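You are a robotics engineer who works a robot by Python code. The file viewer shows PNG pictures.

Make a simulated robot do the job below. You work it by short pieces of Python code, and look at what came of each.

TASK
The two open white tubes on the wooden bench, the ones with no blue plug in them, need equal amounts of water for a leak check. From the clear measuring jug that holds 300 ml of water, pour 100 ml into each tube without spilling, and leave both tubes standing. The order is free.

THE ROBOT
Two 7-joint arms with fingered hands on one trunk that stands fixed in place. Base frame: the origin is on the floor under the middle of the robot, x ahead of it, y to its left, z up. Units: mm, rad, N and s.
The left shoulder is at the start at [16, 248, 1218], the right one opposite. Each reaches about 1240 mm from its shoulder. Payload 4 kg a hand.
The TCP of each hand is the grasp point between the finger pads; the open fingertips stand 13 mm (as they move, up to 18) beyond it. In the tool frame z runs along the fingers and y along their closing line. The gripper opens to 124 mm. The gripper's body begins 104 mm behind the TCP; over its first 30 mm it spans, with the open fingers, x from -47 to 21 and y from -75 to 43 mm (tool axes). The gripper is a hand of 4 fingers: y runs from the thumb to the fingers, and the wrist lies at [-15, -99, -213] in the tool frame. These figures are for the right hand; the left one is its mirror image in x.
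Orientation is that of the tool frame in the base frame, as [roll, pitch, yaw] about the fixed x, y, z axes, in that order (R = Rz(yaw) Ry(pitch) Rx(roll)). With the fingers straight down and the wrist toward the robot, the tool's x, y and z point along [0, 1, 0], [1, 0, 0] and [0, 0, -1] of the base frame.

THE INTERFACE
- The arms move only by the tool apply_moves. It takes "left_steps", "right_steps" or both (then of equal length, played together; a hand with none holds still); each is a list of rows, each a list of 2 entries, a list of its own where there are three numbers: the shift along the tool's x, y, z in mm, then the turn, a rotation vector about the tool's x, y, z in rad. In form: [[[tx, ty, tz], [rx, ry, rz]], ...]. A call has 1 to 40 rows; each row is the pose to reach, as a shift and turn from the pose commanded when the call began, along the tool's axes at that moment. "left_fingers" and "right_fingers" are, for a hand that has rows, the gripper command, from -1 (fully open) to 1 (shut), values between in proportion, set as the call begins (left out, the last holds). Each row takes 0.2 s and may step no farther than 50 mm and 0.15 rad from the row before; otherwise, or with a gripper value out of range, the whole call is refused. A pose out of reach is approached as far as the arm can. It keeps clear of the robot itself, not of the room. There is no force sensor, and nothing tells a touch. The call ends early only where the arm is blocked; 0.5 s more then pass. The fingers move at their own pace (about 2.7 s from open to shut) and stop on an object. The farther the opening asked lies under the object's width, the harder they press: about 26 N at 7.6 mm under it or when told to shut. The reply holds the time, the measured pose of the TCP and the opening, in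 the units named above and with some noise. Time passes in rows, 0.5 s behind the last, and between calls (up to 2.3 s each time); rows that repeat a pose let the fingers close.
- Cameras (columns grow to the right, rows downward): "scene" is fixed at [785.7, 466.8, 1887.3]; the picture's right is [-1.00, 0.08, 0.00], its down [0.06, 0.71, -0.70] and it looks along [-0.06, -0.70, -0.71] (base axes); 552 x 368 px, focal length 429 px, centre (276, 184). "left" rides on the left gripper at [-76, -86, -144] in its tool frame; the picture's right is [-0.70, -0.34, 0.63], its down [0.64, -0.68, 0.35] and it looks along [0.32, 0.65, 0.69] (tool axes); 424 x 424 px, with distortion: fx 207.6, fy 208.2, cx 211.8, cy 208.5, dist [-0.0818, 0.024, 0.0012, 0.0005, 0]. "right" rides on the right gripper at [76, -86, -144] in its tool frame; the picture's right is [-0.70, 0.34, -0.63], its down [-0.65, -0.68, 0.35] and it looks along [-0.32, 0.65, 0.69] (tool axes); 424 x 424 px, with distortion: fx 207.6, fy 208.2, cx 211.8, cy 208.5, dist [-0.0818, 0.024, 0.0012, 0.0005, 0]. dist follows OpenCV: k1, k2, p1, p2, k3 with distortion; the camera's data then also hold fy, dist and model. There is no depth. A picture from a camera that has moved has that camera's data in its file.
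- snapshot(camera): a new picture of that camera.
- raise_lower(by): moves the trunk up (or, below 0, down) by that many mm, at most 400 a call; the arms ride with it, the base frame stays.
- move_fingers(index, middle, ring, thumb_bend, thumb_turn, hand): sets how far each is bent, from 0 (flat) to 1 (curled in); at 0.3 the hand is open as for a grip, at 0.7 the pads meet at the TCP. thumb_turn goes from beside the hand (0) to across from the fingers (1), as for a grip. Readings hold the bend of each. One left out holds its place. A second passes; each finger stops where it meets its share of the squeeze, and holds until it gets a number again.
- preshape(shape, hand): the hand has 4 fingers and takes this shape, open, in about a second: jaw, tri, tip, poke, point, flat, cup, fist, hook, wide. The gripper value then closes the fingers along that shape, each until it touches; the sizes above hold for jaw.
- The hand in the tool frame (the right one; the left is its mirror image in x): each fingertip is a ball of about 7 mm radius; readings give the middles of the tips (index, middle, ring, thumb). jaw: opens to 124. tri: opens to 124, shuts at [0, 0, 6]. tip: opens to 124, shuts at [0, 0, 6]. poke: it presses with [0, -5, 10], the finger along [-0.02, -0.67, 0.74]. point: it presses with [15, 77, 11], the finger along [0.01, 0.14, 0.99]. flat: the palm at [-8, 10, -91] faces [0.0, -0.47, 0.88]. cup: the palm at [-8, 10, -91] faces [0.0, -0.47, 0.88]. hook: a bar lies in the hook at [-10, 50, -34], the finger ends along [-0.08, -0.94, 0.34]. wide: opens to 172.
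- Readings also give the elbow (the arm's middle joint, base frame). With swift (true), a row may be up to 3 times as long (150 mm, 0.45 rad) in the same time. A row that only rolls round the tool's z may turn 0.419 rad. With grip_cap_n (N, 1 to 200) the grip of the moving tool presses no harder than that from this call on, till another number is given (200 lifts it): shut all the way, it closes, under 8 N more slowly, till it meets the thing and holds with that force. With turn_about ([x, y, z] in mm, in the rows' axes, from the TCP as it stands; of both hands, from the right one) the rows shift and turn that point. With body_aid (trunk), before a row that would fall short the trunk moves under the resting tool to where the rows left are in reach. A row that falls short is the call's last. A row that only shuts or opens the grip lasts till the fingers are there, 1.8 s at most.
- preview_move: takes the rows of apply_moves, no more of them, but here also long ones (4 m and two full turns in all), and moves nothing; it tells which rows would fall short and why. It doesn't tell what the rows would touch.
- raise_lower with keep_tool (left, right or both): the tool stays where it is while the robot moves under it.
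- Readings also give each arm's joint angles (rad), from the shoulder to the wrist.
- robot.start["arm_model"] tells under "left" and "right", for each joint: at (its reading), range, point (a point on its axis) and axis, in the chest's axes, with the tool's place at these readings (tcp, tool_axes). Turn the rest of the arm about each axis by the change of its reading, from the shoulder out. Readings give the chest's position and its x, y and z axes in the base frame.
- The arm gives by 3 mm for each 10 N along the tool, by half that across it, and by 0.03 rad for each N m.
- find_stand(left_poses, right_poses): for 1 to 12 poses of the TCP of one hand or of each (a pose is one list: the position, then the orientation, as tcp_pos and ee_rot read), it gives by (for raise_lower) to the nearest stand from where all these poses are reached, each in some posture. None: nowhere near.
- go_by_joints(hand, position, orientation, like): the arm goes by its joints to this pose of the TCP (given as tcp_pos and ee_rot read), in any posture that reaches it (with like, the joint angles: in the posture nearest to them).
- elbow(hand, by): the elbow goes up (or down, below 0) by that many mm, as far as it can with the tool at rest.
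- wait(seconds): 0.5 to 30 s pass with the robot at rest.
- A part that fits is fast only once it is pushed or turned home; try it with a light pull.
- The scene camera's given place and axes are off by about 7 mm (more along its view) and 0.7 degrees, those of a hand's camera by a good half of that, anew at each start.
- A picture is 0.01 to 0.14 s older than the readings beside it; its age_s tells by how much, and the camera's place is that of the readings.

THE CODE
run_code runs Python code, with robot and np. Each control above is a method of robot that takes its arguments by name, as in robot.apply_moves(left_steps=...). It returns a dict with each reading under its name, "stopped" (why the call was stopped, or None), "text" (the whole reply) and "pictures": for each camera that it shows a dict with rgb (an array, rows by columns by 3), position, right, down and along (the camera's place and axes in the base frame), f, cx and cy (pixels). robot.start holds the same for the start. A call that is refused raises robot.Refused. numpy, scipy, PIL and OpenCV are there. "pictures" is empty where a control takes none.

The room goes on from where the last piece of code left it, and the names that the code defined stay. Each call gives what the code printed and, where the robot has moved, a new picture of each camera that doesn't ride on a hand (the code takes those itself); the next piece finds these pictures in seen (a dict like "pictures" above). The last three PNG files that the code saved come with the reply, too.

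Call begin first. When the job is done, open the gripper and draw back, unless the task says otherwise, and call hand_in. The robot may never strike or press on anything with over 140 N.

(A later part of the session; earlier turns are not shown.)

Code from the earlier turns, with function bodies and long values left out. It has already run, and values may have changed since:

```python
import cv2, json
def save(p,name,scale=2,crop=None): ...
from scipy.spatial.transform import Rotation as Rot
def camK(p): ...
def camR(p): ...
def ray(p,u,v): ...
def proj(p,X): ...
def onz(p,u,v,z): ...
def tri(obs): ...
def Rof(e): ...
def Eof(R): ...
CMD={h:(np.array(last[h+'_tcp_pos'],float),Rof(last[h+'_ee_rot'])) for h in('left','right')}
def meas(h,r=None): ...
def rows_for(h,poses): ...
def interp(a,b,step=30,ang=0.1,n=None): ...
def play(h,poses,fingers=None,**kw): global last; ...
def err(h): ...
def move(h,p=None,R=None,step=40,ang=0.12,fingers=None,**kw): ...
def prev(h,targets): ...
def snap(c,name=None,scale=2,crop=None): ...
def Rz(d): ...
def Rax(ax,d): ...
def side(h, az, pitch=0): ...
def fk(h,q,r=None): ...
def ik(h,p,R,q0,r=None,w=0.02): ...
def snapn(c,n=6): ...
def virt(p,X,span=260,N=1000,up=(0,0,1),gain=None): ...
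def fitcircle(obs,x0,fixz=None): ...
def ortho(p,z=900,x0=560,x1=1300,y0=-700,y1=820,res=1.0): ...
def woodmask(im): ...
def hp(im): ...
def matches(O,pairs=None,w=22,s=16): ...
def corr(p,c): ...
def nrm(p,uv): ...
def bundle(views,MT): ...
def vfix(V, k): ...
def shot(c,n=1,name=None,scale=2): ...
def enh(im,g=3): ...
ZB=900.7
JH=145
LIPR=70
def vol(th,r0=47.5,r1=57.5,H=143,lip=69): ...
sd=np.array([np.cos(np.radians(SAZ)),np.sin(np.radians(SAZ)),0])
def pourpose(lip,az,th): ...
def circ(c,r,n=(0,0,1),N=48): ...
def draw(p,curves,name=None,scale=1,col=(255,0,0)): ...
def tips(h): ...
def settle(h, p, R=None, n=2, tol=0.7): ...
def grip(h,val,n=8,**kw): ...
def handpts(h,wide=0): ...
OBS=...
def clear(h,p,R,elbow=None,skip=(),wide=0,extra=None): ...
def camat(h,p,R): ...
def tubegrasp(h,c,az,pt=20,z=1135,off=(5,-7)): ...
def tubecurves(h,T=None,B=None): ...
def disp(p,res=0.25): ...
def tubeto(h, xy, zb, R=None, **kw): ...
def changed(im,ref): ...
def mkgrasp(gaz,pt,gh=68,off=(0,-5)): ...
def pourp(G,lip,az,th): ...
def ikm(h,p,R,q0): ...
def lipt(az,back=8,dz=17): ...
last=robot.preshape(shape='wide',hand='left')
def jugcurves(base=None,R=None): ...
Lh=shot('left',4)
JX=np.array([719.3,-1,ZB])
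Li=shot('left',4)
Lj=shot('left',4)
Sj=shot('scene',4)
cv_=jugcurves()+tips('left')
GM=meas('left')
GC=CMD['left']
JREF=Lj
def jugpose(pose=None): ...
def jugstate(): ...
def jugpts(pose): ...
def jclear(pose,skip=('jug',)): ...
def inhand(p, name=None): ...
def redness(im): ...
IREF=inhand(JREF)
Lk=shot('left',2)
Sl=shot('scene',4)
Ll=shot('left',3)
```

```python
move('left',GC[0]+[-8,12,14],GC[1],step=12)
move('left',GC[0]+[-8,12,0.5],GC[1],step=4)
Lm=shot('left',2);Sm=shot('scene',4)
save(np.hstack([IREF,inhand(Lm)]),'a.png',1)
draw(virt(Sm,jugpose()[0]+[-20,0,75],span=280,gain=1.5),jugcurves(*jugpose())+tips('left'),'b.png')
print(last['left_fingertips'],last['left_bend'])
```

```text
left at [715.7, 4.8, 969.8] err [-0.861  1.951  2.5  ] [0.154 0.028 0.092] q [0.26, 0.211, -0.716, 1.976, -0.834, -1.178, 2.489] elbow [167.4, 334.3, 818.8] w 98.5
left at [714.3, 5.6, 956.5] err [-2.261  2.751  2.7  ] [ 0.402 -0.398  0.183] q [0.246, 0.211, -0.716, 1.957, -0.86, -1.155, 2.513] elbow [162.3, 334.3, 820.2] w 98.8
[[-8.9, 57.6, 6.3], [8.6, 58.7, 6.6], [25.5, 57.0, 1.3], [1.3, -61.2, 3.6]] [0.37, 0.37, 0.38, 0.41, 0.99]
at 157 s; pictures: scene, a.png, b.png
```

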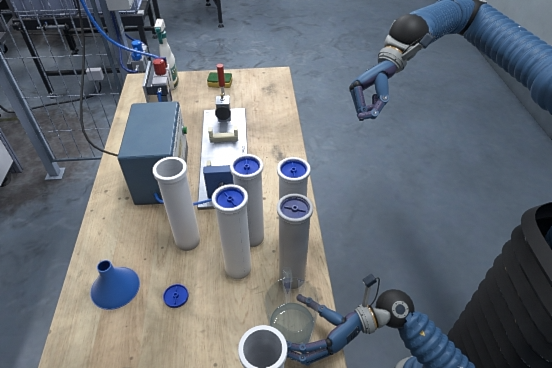

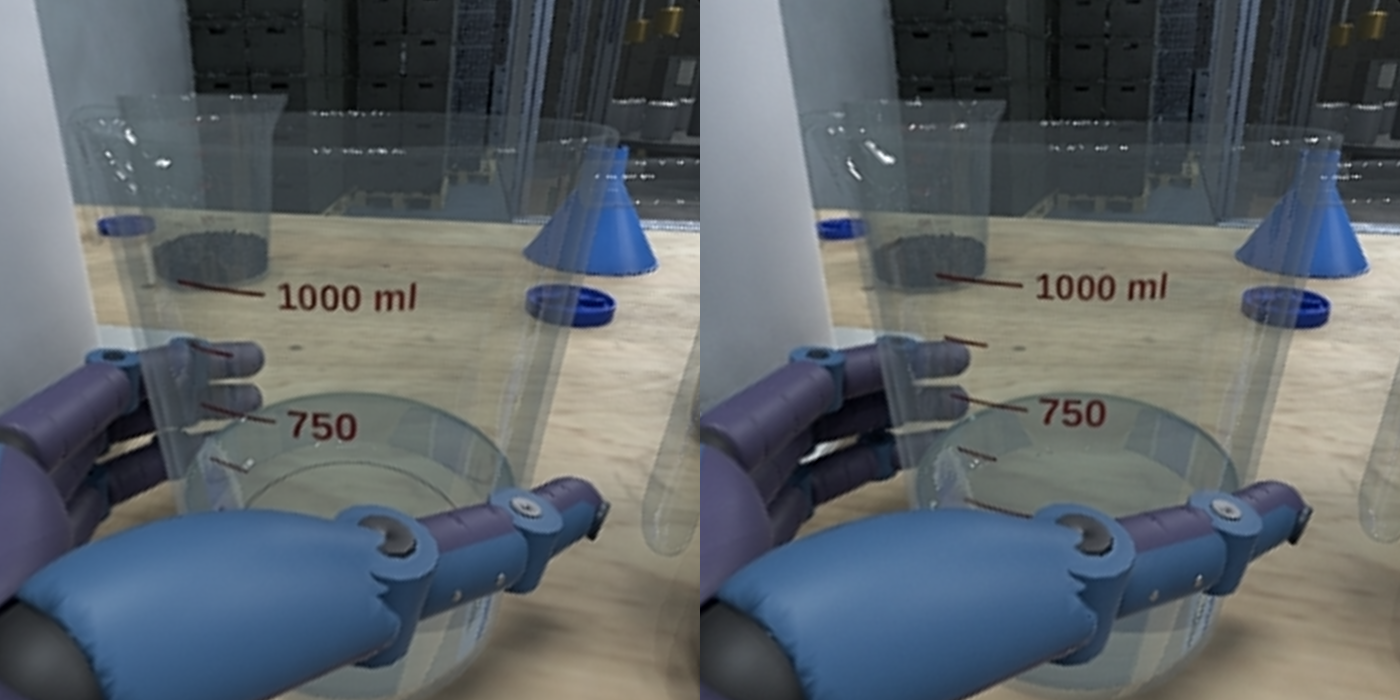

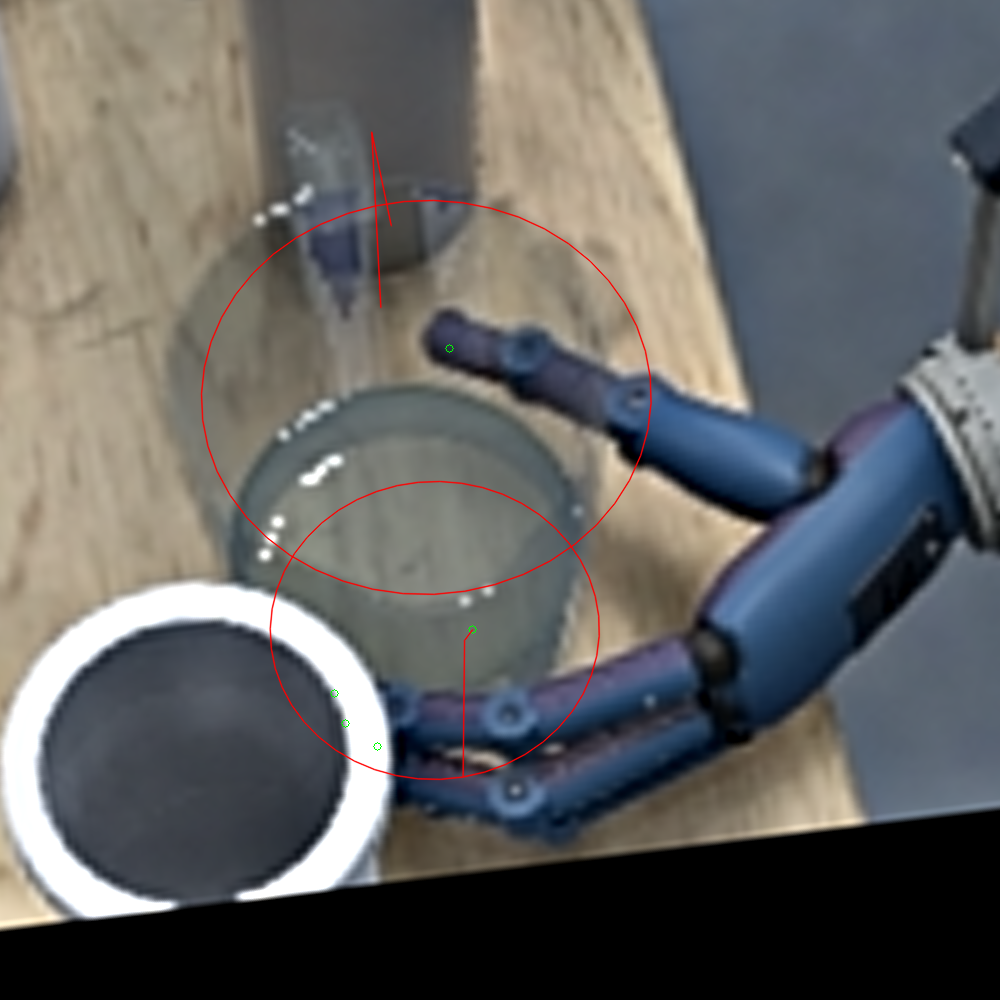

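```python
move('left',CMD['left'][0]+[0,0,-1.5],step=4)
grip('left',-0.45,4);grip('left',-0.64,4)
Ln=shot('left',4);Sn=shot('scene',4)
p,R=CMD['left']
move('left',p-100*R[:,2]+[0,0,15],step=15)
Lo=shot('left',4);So=shot('scene',6)
draw(virt(Lo,JX+[0,0,75],span=260,gain=2),jugcurves(),'a.png')
move('left',[590,-10,1090],side('left',-42,0))
ims=[];HS=[]
for g in(-1,-0.75,-0.55):
    grip('left',g,4)
    s=shot('scene',4);l=shot('left',1);HS.append((s,l,meas('left')))
    # scene picture laid on the tool's plane x=0
    pm,Rm=meas('left');res=0.35
    yy,zz=np.meshgrid(np.arange(110,-110,-res),np.arange(30,-160,-res))
    P=pm+yy.reshape(-1,1)*Rm[:,1]+zz.reshape(-1,1)*Rm[:,2]-4*Rm[:,0]
    uv=proj(s,P).reshape(yy.shape+(2,)).astype(np.float32)
    im=np.clip(cv2.remap(s['rgb'].astype(np.float32),uv[...,0],uv[...,1],cv2.INTER_CUBIC),0,255).astype(np.uint8)
    for y in range(-100,101,20): cv2.line(im,(int((110-y)/res),0),(int((110-y)/res),12 if y else 30),(255,255,0),1)
    for z in range(20,-160,-20): cv2.line(im,(0,int((30-z)/res)),(12 if z else 30,int((30-z)/res)),(255,255,0),1)
    cv2.circle(im,(int(110/res),int(58/res)),int(54/res),(255,0,0),1)
    ims.append(im)
save(np.hstack(ims),'b.png',1)
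```

```text
left at [715.0, 5.0, 955.5] err [-1.561  2.151  3.2  ] [ 0.45  -0.548  0.231] q [0.244, 0.211, -0.716, 1.953, -0.866, -1.154, 2.515] elbow [162.2, 330.5, 820.3] w 98.8
left width 127.6 [0.3, 0.3, 0.3, 0.37, 0.98] [[-8.4, 70.5, 4.1], [9.2, 69.8, 5.1], [25.9, 70.0, 0.3], [-0.8, -68.6, 0.7]] [716.0, 4.8, 953.0]
left width 144.9 [0.26, 0.26, 0.26, 0.17, 0.97] [[-8.1, 78.0, 0.4], [10.1, 77.8, 0.1], [26.6, 78.9, -4.5], [0.3, -77.8, -3.1]] [716.0, 4.8, 953.0]
left at [627.9, 46.1, 985.7] err [0.384 1.25  0.881] [0.145 0.032 0.036] q [0.131, 0.307, -0.714, 2.194, -0.845, -1.236, 2.454] elbow [102.6, 382.7, 814.3] w 144.9
left at [589.5, -8.7, 1091.3] err [-0.5  1.3  1.3] [-0.069  0.076  0.174] q [0.208, 0.361, -0.752, 2.339, -0.682, -1.077, 2.435] elbow [139.6, 408.4, 830.4] w 144.9
left width 171.1 [0.17, 0.19, 0.17, 0.43, 0.96] [[-8.0, 92.8, -12.7], [8.7, 92.8, -12.2], [26.4, 93.4, -17.8], [-0.1, -91.0, -15.1]] [589.5, -8.8, 1091.7]
left width 150.2 [0.23, 0.24, 0.23, 0.3, 0.97] [[-7.6, 81.9, -3.1], [8.0, 82.3, -2.8], [26.6, 83.6, -8.5], [-0.2, -82.0, -5.9]] [589.5, -8.8, 1091.7]
left width 134.3 [0.28, 0.28, 0.28, 0.38, 0.97] [[-7.8, 74.6, 2.8], [9.3, 73.6, 2.0], [26.1, 74.2, -2.6], [-2.0, -73.6, -2.0]] [589.5, -8.8, 1091.7]
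at 170 s; pictures: scene, a.png, b.png
```

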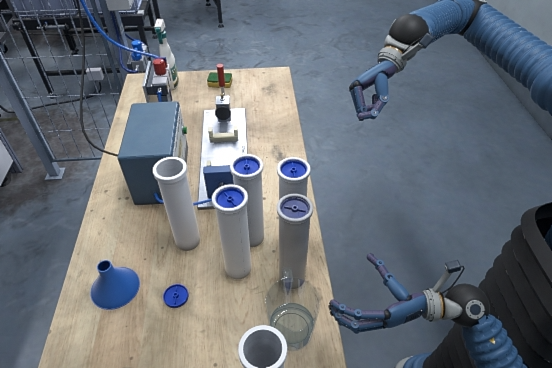

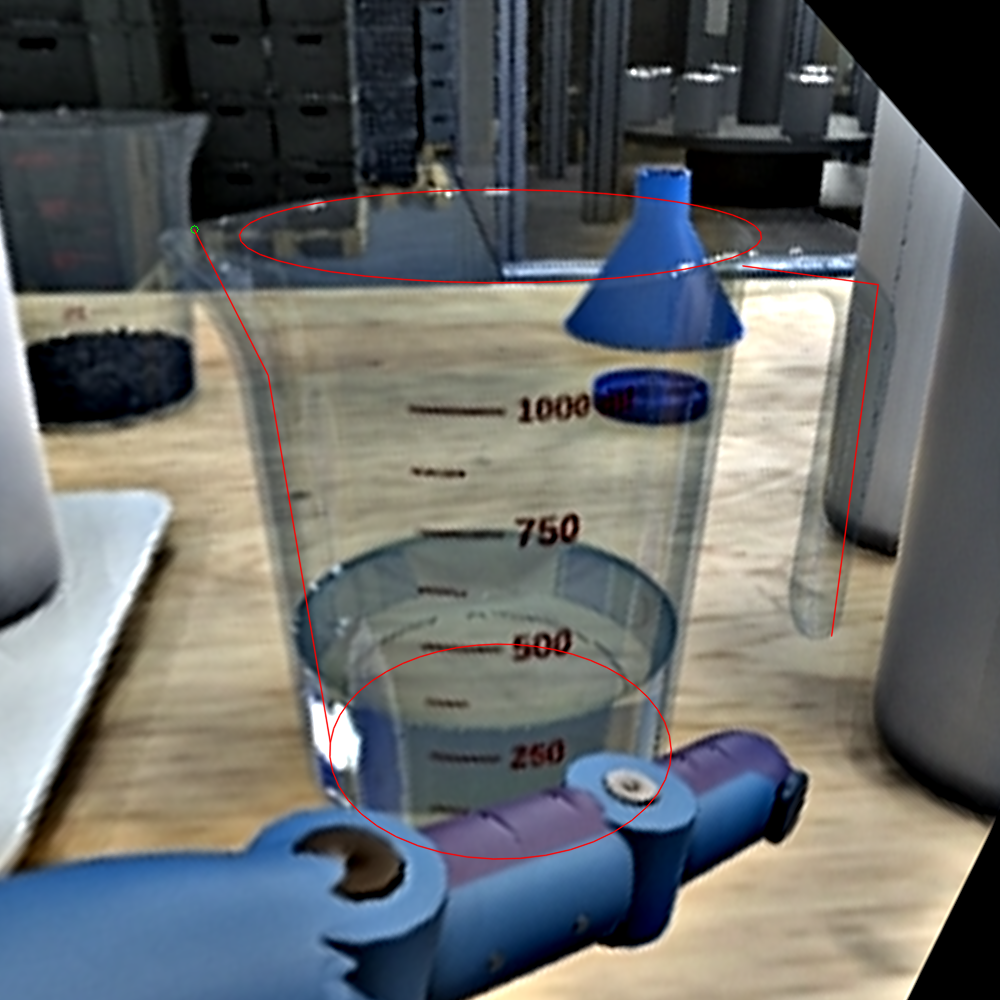

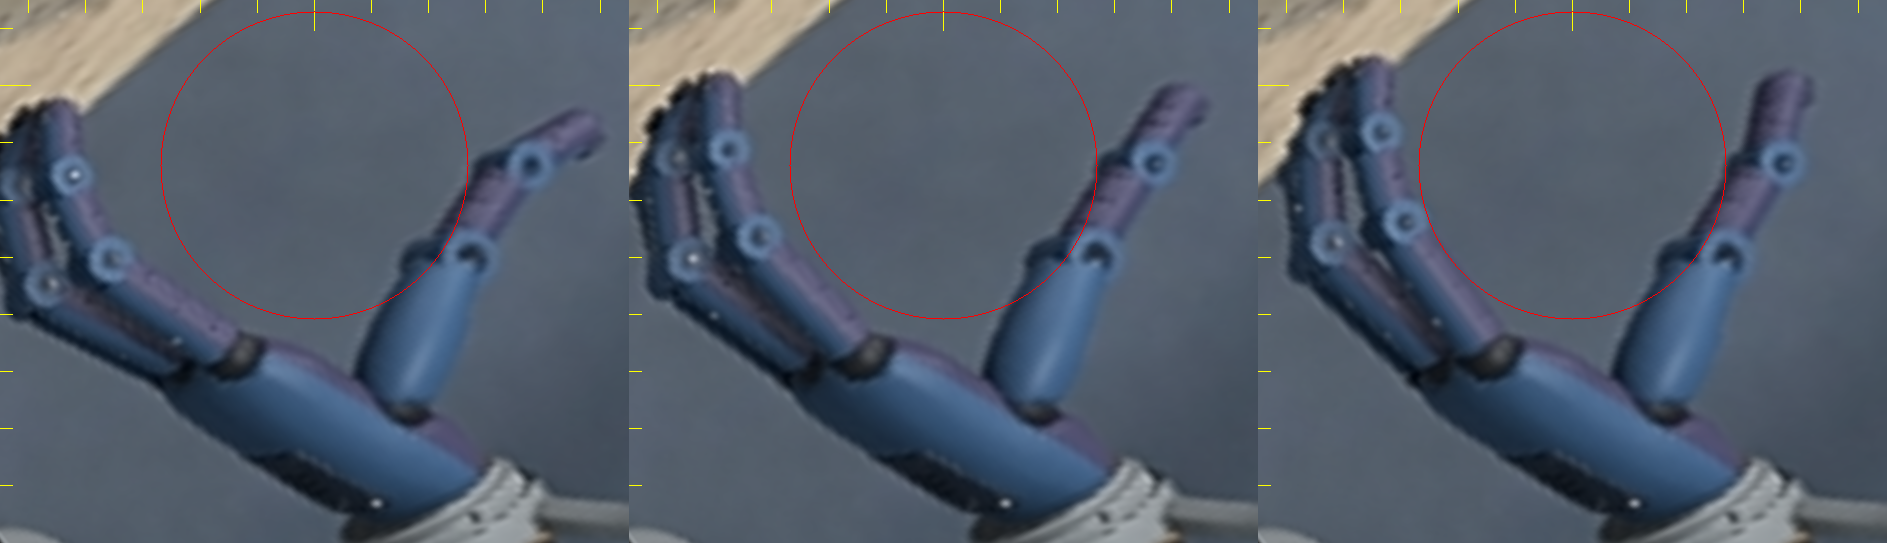

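```python
JX0=np.array([719.3,-1,ZB])
def rj(h): return 49.3+10*h/JH
# jug frame: x toward the spout, z up
def jframe(b,az): return np.array(b,float),Rz(az)
PH,HH=np.meshgrid(np.radians(np.arange(55,135,0.5)),np.arange(132,10,-0.4))
SURF=np.stack([rj(HH)*np.cos(PH),rj(HH)*np.sin(PH),HH],-1)
def ink(p):
    f=np.asarray(p['rgb'],np.float32);g=cv2.resize(f,None,fx=2,fy=2,interpolation=cv2.INTER_CUBIC)
    G_=g[...,1]+8;cl=cv2.morphologyEx(G_,cv2.MORPH_CLOSE,cv2.getStructuringElement(cv2.MORPH_ELLIPSE,(11,11)))
    dark=1-G_/cl
    red=cv2.GaussianBlur((g[...,0]-g[...,1]-0.8*(g[...,1]-g[...,2]).clip(0))/(g.mean(2)+20),(0,0),1.0)
    return dark*np.clip(red*8,0,1)
def fproj(p,X):
    Xc=(X-p['position'])@camR(p);K,k=camK(p)
    x=Xc[...,0]/Xc[...,2];y=Xc[...,1]/Xc[...,2];r2=x*x+y*y;s=1+k[0]*r2+k[1]*r2*r2
    return np.stack([(x*s+2*k[2]*x*y+k[3]*(r2+2*x*x))*K[0,0]+K[0,2],(y*s+k[2]*(r2+2*y*y)+2*k[3]*x*y)*K[1,1]+K[1,2]],-1)
def unwrap(p,J,img=None):
    uv=fproj(p,J[0]+SURF@J[1].T).astype(np.float32)
    if img is None: return cv2.remap(np.asarray(p['rgb'],np.float32),uv[...,0],uv[...,1],cv2.INTER_CUBIC)
    uv=uv*2+0.5;return cv2.remap(img,uv[...,0],uv[...,1],cv2.INTER_LINEAR)
J0=jframe(JX0,88)
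T_h=unwrap(Lh,J0,ink(Lh));T_i=unwrap(Li,J0,ink(Li))
pan=[unwrap(Lh,J0),unwrap(Li,J0),unwrap(Lo,J0)]+[np.repeat(t[...,None],3,2)*400 for t in(T_h,T_i)]
save(np.clip(np.hstack(pan),0,255),'a.png',2)
draw(virt(So,JX+[0,0,75],span=230,gain=2),jugcurves(),'b.png')
```

```text
at 170 s; pictures: a.png, b.png
```

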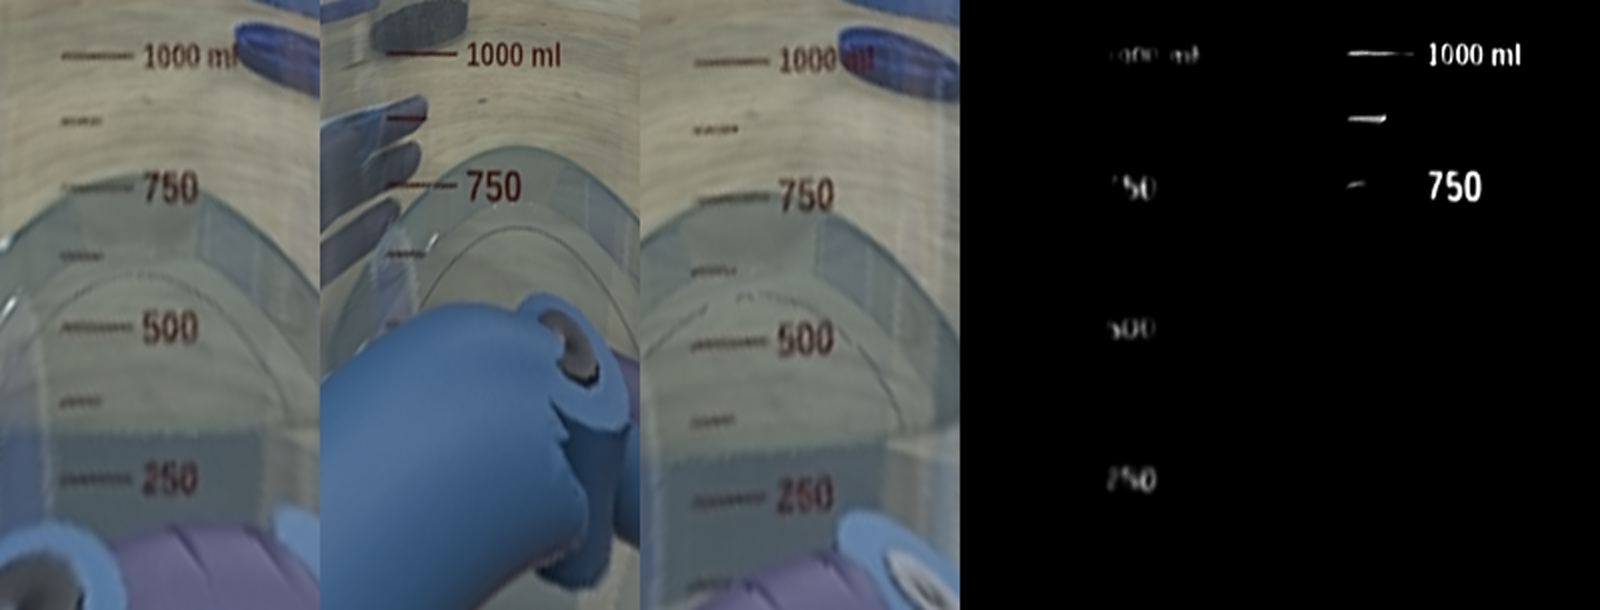

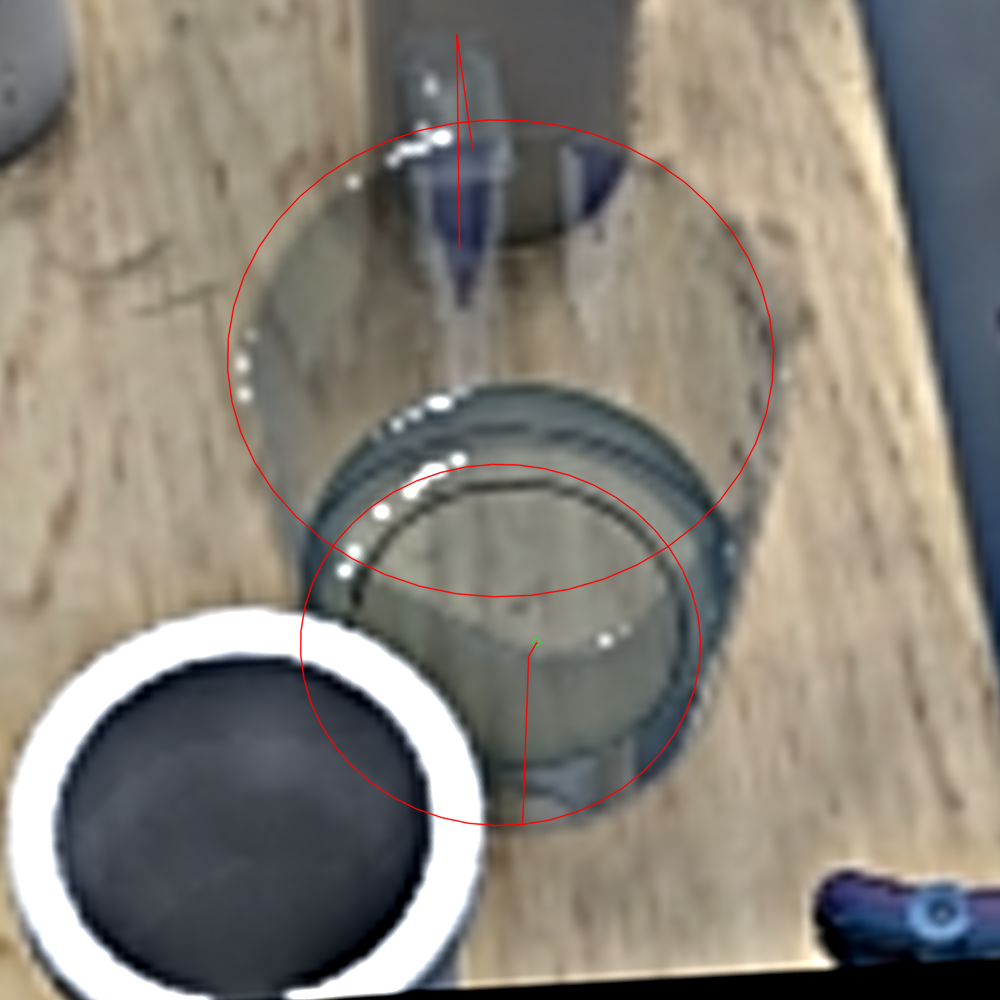

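```python
from scipy.optimize import minimize
def ink(p):
    f=np.asarray(p['rgb'],np.float32);g=cv2.resize(f,None,fx=2,fy=2,interpolation=cv2.INTER_CUBIC)
    G_=g[...,1]+8;cl=cv2.morphologyEx(G_,cv2.MORPH_CLOSE,cv2.getStructuringElement(cv2.MORPH_ELLIPSE,(11,11)))
    dark=1-G_/cl
    red=cv2.GaussianBlur((g[...,0]-g[...,1]-0.5*(g[...,1]-g[...,2]).clip(0))/(g.mean(2)+20),(0,0),1.0)
    return (dark*np.clip(0.35+red*8,0.05,1)).astype(np.float32)
BOX=[(28,22,70,33),(69,19,121,36),(28,55,54,66),(28,88,69,99),(69,84,102,104),(28,123,54,133),(28,158,69,169),(69,153,102,174),(28,195,54,207),(28,234,69,245),(69,229,102,250)]
MASK=np.zeros(PH.shape,np.float32)
for x0,y0,x1,y1 in BOX: MASK[y0:y1,x0:x1]=1
TEMP=unwrap(Lh,J0,ink(Lh))*MASK
for x0,y0,x1,y1 in BOX: TEMP[y0:y1,x0:x1]/=TEMP[y0:y1,x0:x1].max()
SEL=cv2.dilate(MASK,np.ones((7,7),np.uint8))>0
def track(p,Jg,hmin=0,planar=False,tries=12,spread=1.0,seed=0):
    I=ink(p);sel=SEL&(HH>hmin);X=SURF[sel];c=np.array([0,0,65.])
    def pose(x):
        if planar: x=np.array([x[0],x[1],0,0,0,x[2]])
        R=Jg[1]@Rot.from_rotvec(np.array(x[3:])/55).as_matrix()
        return Jg[0]+Jg[1]@(c+x[:3])-R@c,R
    lv=[]
    for s in(5,2,0.7):
        t=cv2.GaussianBlur(TEMP,(0,0),s*0.7)[sel];t=t-t.mean();lv.append((cv2.GaussianBlur(I,(0,0),s),t/np.linalg.norm(t)))
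    def cost(x,k):
        b,R=pose(x);uv=(fproj(p,b+X@R.T)*2+0.5).astype(np.float32)
        v=cv2.remap(lv[k][0],uv[None,:,0],uv[None,:,1],cv2.INTER_LINEAR)[0];v=v-v.mean()
        return -(v@lv[k][1])/(np.linalg.norm(v)+1e-6)
    rng=np.random.default_rng(seed);n=3 if planar else 6
    cand=[np.zeros(n)]+[rng.normal(0,3*spread,n) for _ in range(300)]
    cand=sorted(cand,key=lambda x:cost(x,0))[:tries//3];best=[]
    for x in cand:
        for k in(0,1,2):
            x=minimize(cost,x,args=(k,),method='Nelder-Mead',options=dict(initial_simplex=np.vstack([x,x+np.eye(n)*(2,1,0.5)[k]]),xatol=0.03,fatol=1e-4,maxfev=700)).x
        best.append((cost(x,2),x))
    s,x=min(best,key=lambda t:t[0]);return pose(x),-s
def jinfo(J):
    b,R=J;n=R[:,2];s=R[:,0]
    return dict(base=b.round(1),lip=(b+n*JH+s*LIPR).round(1),tilt=round(np.degrees(np.arctan2(-s[2],n[2])),1),roll=round(np.degrees(np.arcsin(R[2,1])),1),az=round(np.degrees(np.arctan2(-R[0,1],R[1,1])),1))
def jc(J): return jugcurves(J[0],J[1]@Rz(-88))
import time
for nme,p,hm,pl in(('Li',Li,72,False),('Lj',Lj,72,False),('Lo',Lo,0,True),('Ln',Ln,72,True)):
    t=time.time();J,s=track(p,J0,hm,pl,spread=1.5);print(nme,jinfo(J),round(s,2),time.time()-t)
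    if nme=='Lo': J1=J
draw(virt(Lo,JX+[0,0,75],span=260,gain=2),jc(J1),'a.png');draw(virt(So,JX+[0,0,75],span=230,gain=2),jc(J1),'b.png')
```

```text
Li {'base': array([718.9,  -3.3, 901.2]), 'lip': array([ 722.6,   67. , 1046. ]), 'tilt': np.float64(0.2), 'roll': np.float64(-0.0), 'az': np.float64(87.0)} 0.68 2.018808126449585
Lj {'base': array([717.8,  -2.2, 901.3]), 'lip': array([ 720.9,   68. , 1046.1]), 'tilt': np.float64(0.1), 'roll': np.float64(0.2), 'az': np.float64(87.8)} 0.7 1.7064955234527588
Lo {'base': array([715.8,   1.4, 900.7]), 'lip': array([ 717.1,   71.4, 1045.7]), 'tilt': np.float64(-0.0), 'roll': np.float64(0.0), 'az': np.float64(88.9)} 0.53 0.9646596908569336
Ln {'base': array([715.9,   2.6, 900.7]), 'lip': array([ 715.6,   72.6, 1045.7]), 'tilt': np.float64(-0.0), 'roll': np.float64(0.0), 'az': np.float64(90.2)} 0.69 0.5306136608123779
at 170 s; pictures: a.png, b.png
```

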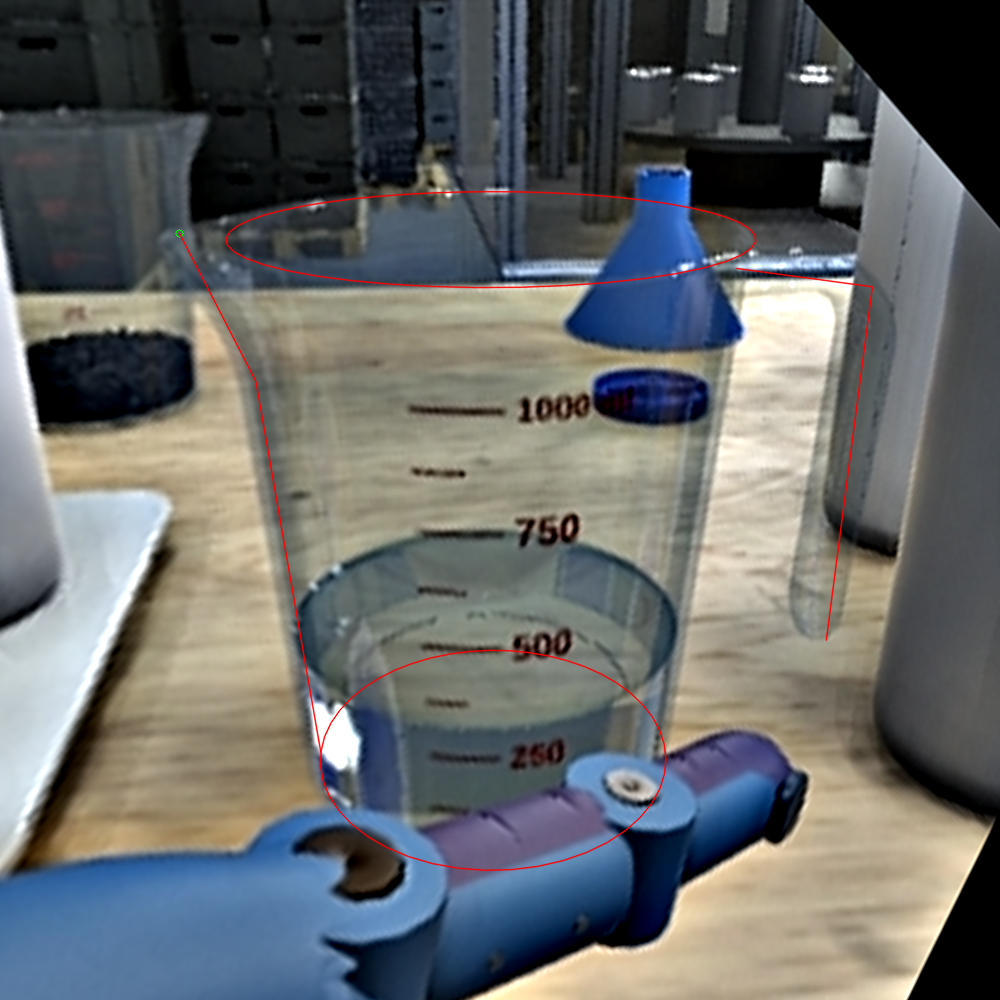

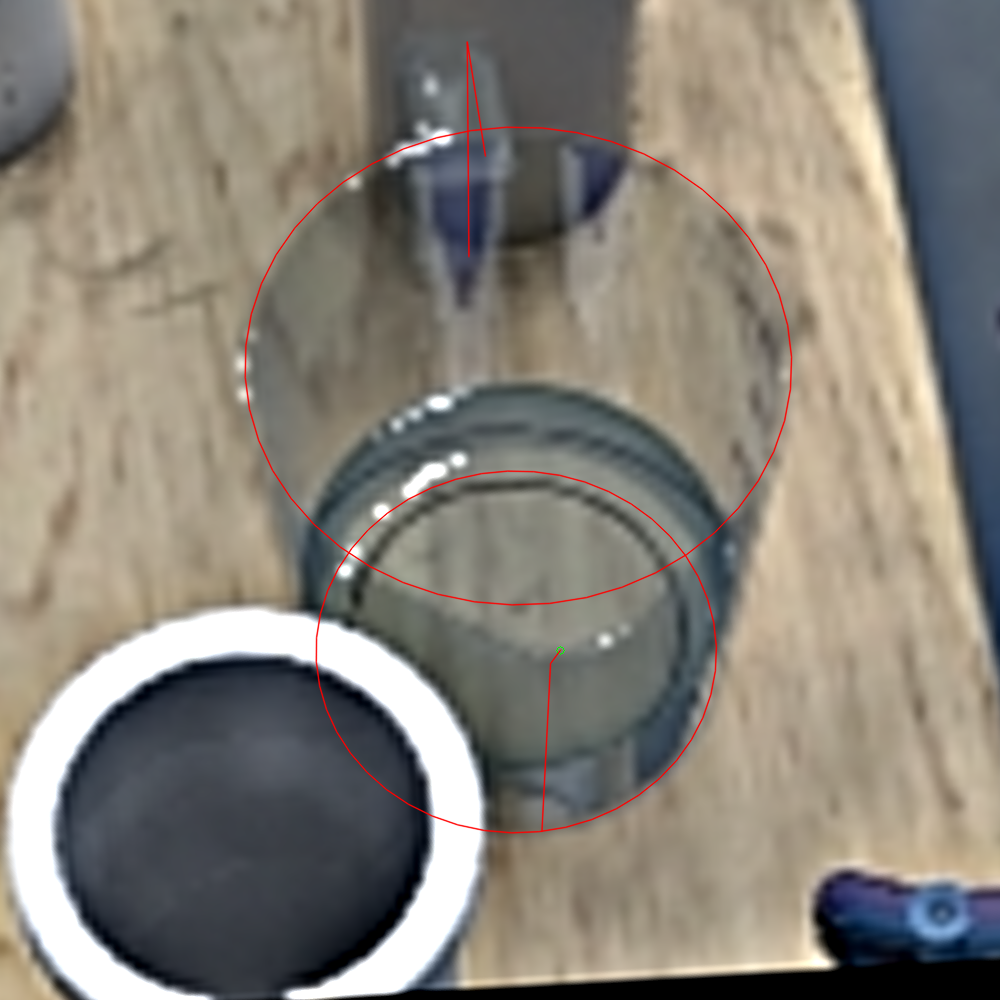

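```python
JX=np.array([715.8,2,ZB]);JB=jframe(JX,89.5);OBS['jug']=(JX[:2],60,1046)
G=mkgrasp(-30,2,gh=70,off=(5,-16))
pre=(G[0]-115*G[1][:,2]+[0,0,12],G[1])
r=prev('left',[pre,G,(G[0]+[0,0,120],G[1])]);print(G[0],pre[0])
if 'every row' in r['text']:
    move('left',*pre,step=25)
    e=err('left')[0]
    move('left',G[0]-35*G[1][:,2]-e,G[1],step=15)
    move('left',G[0]-e,G[1],step=8)
    settle('left',*G)
Lp=shot('left',4);Sp=shot('scene',4)
J,s=track(Lp,JB,62);print(jinfo(J),s)
cv_=jc(JB)+tips('left')
draw(virt(Lp,JX+[0,0,75],span=230,gain=1.5),cv_,'a.png');draw(virt(Sp,JX+[-20,0,75],span=280,gain=1.5),cv_,'b.png')
```

```text
every row is in reach
left fingertips at the last pose, as now bent (base frame): [[766.0, 54.0, 1100.0], [765.0, 55.0, 1083.0], [761.0, 57.0, 1066.0], [689.0, -71.0, 1093.0]]
[727.156 -10.33  970.7  ] [627.624  47.135 986.713]
left at [627.4, 49.2, 987.1] err [-0.224  2.065  0.387] [0.175 0.155 0.033] q [0.091, 0.349, -0.688, 2.175, -0.911, -1.045, 2.606] elbow [81.7, 405.0, 814.5] w 134.3
left at [696.5, 7.4, 972.1] err [-0.588  2.306  0.565] [0.175 0.155 0.033] q [0.199, 0.253, -0.702, 1.995, -0.92, -1.005, 2.628] elbow [138.1, 354.2, 817.3] w 134.3
left at [726.5, -10.1, 971.6] err [-0.881  2.295  1.287] [0.175 0.155 0.033] q [0.25, 0.216, -0.709, 1.923, -0.92, -0.997, 2.639] elbow [161.6, 338.5, 818.1] w 134.5
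left settled [727.3, -10.7, 970.2] [3.125, 1.538, 2.6]
{'base': array([716.6,   0.5, 901.6]), 'lip': array([ 715.2,   71. , 1046.4]), 'tilt': np.float64(0.2), 'roll': np.float64(-0.9), 'az': np.float64(89.2)} 0.554796
at 177 s; pictures: scene, a.png, b.png
```

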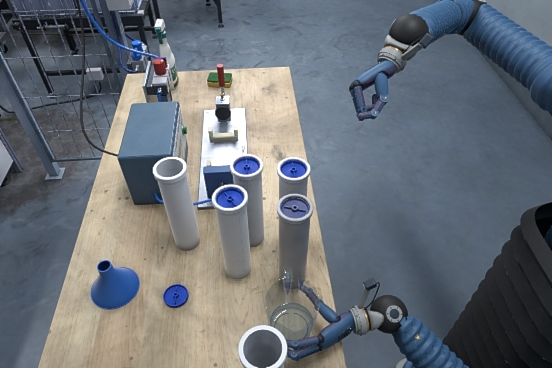

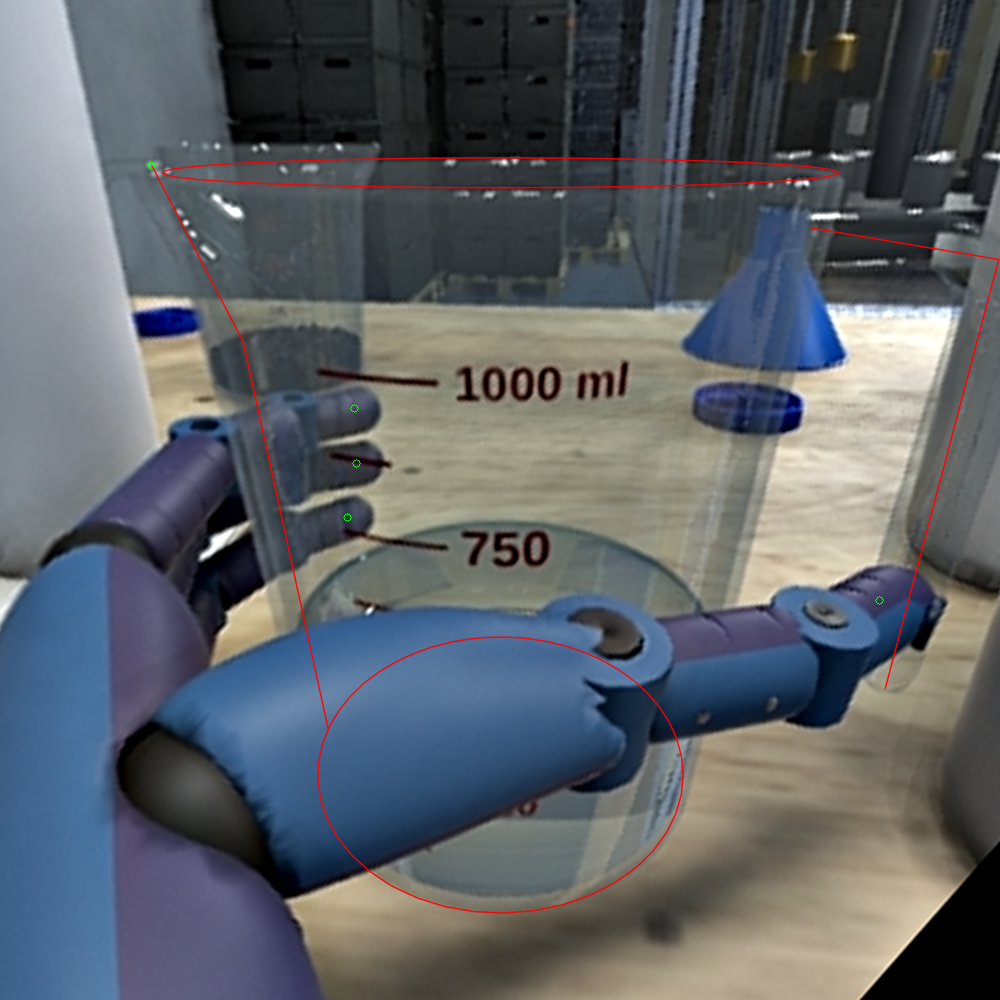

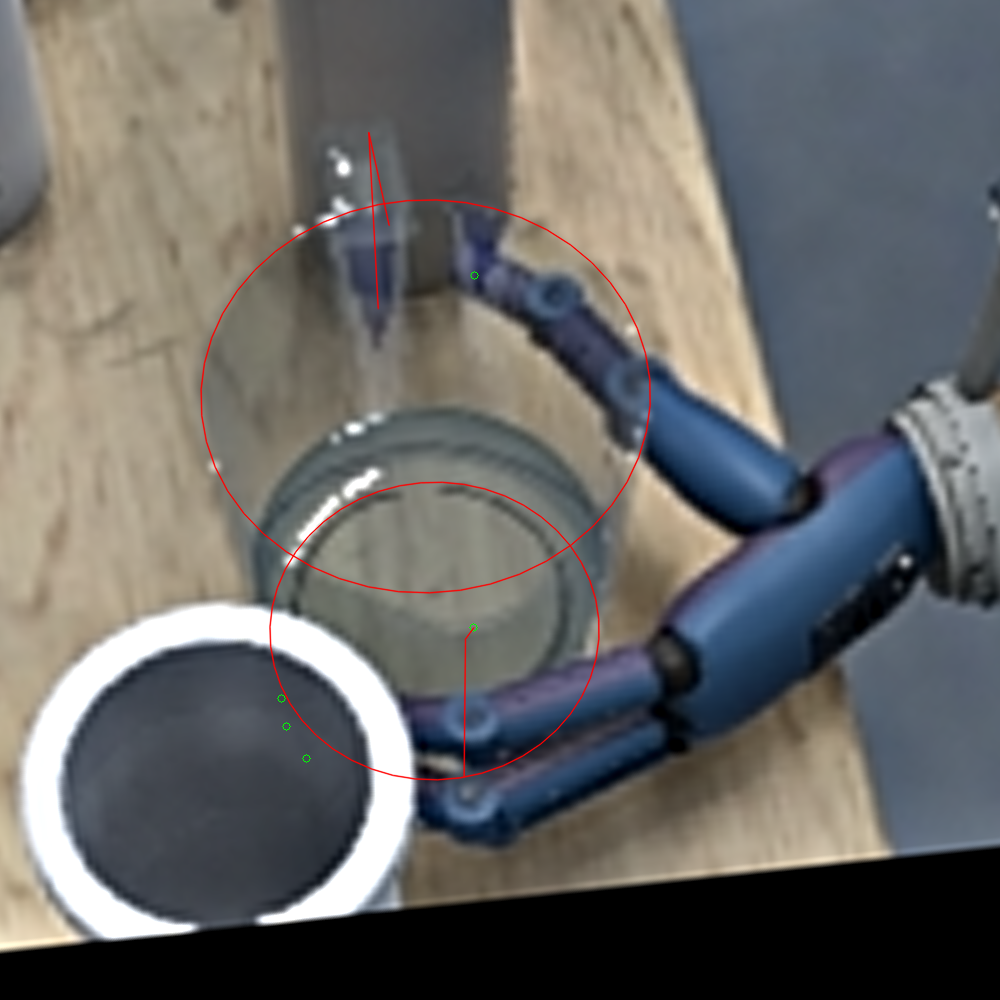

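```python
def toolof(p,h='left'):
    c=camat(h,np.zeros(3),np.eye(3));R=camR(p)@camR(c).T;return p['position']-R@c['position'],R
def jtool(J,T): return T[1].T@(J[0]-T[0]),T[1].T@J[1]
def jworld(Jt,T): return T[0]+T[1]@Jt[0],T[1]@Jt[1]
def look(Jt,n=3,ref=None,hm=62,spread=1.0):
    p=shot('left',n);T=toolof(p);J,s=track(p,jworld(Jt,T),hm,spread=spread);Jn=jtool(J,T)
    ref=Jt if ref is None else ref
    c=np.array([0,0,65.]);d=Jn[0]+Jn[1]@c-ref[0]-ref[1]@c
    print('score %.2f'%s,'slip mm',d.round(1),'deg',np.degrees(Rot.from_matrix(Jn[1]@ref[1].T).as_rotvec()).round(1),'| world',{k:(v.tolist()) for k,v in jinfo(J).items()})
    return p,Jn,J
JT0=jtool(J,toolof(Lp))
grip('left',1,14,grip_cap_n=200)
Lq,JT,J=look(JT0)
GC=CMD['left'];GM=meas('left')
move('left',CMD['left'][0]+[0,2,15],step=5)
Lr,JT,J=look(JT,ref=JT0,spread=2);print(last['left_fingertips'],last['left_bend'])
last=robot.wait(seconds=4)
Ls,JT,J=look(JT,ref=JT0);print(last['left_fingertips'],last['left_bend'])
Ss=shot('scene',4)
cv_=jc(J)+tips('left')
draw(virt(Ls,J[0]+[0,0,75],span=230,gain=1.5),cv_,'a.png');draw(virt(Ss,J[0]+[-20,0,75],span=280,gain=1.5),cv_,'b.png')
```

```text
left width 109.4 [0.32, 0.34, 0.34, 0.35, 0.99] [[-7.1, 66.0, 2.5], [8.9, 61.8, 5.0], [27.1, 62.6, 0.8], [0.0, -61.2, 3.8]] [727.1, -10.7, 970.6]
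score 0.58 slip mm [ 0.1 -0.1  1.8] deg [0.6 0.1 0.1] | world {'base': [718.0, -0.5, 901.8], 'lip': [717.1, 70.1, 1046.5], 'tilt': 0.2, 'roll': -1.0, 'az': 88.7}
left at [727.5, -7.4, 985.6] err [-0.537  3.225  1.187] [ 0.024 -0.031  0.   ] q [0.262, 0.218, -0.705, 1.939, -0.901, -1.009, 2.623] elbow [169.8, 338.6, 821.6] w 110.6
score 0.58 slip mm [2.  0.9 1.5] deg [-0.2  2.6  0.2] | world {'base': [716.6, 5.2, 914.9], 'lip': [720.1, 72.0, 1061.4], 'tilt': -1.3, 'roll': 1.1, 'az': 89.5}
[[-7.5, 67.3, 2.1], [9.4, 61.5, 5.4], [25.7, 64.2, 1.5], [1.3, -60.2, 4.2]] [0.32, 0.34, 0.34, 0.35, 0.99]
score 0.57 slip mm [ 1.9 -0.5  1.8] deg [ 0.8  2.1 -0.2] | world {'base': [716.4, 2.9, 914.8], 'lip': [720.4, 71.2, 1060.6], 'tilt': -0.6, 'roll': 0.9, 'az': 88.5}
[[-6.6, 66.0, 3.4], [9.4, 61.5, 5.4], [25.7, 63.1, 1.0], [1.3, -60.2, 4.2]] [0.33, 0.35, 0.34, 0.35, 0.99]
at 186 s; pictures: scene, a.png, b.png
```

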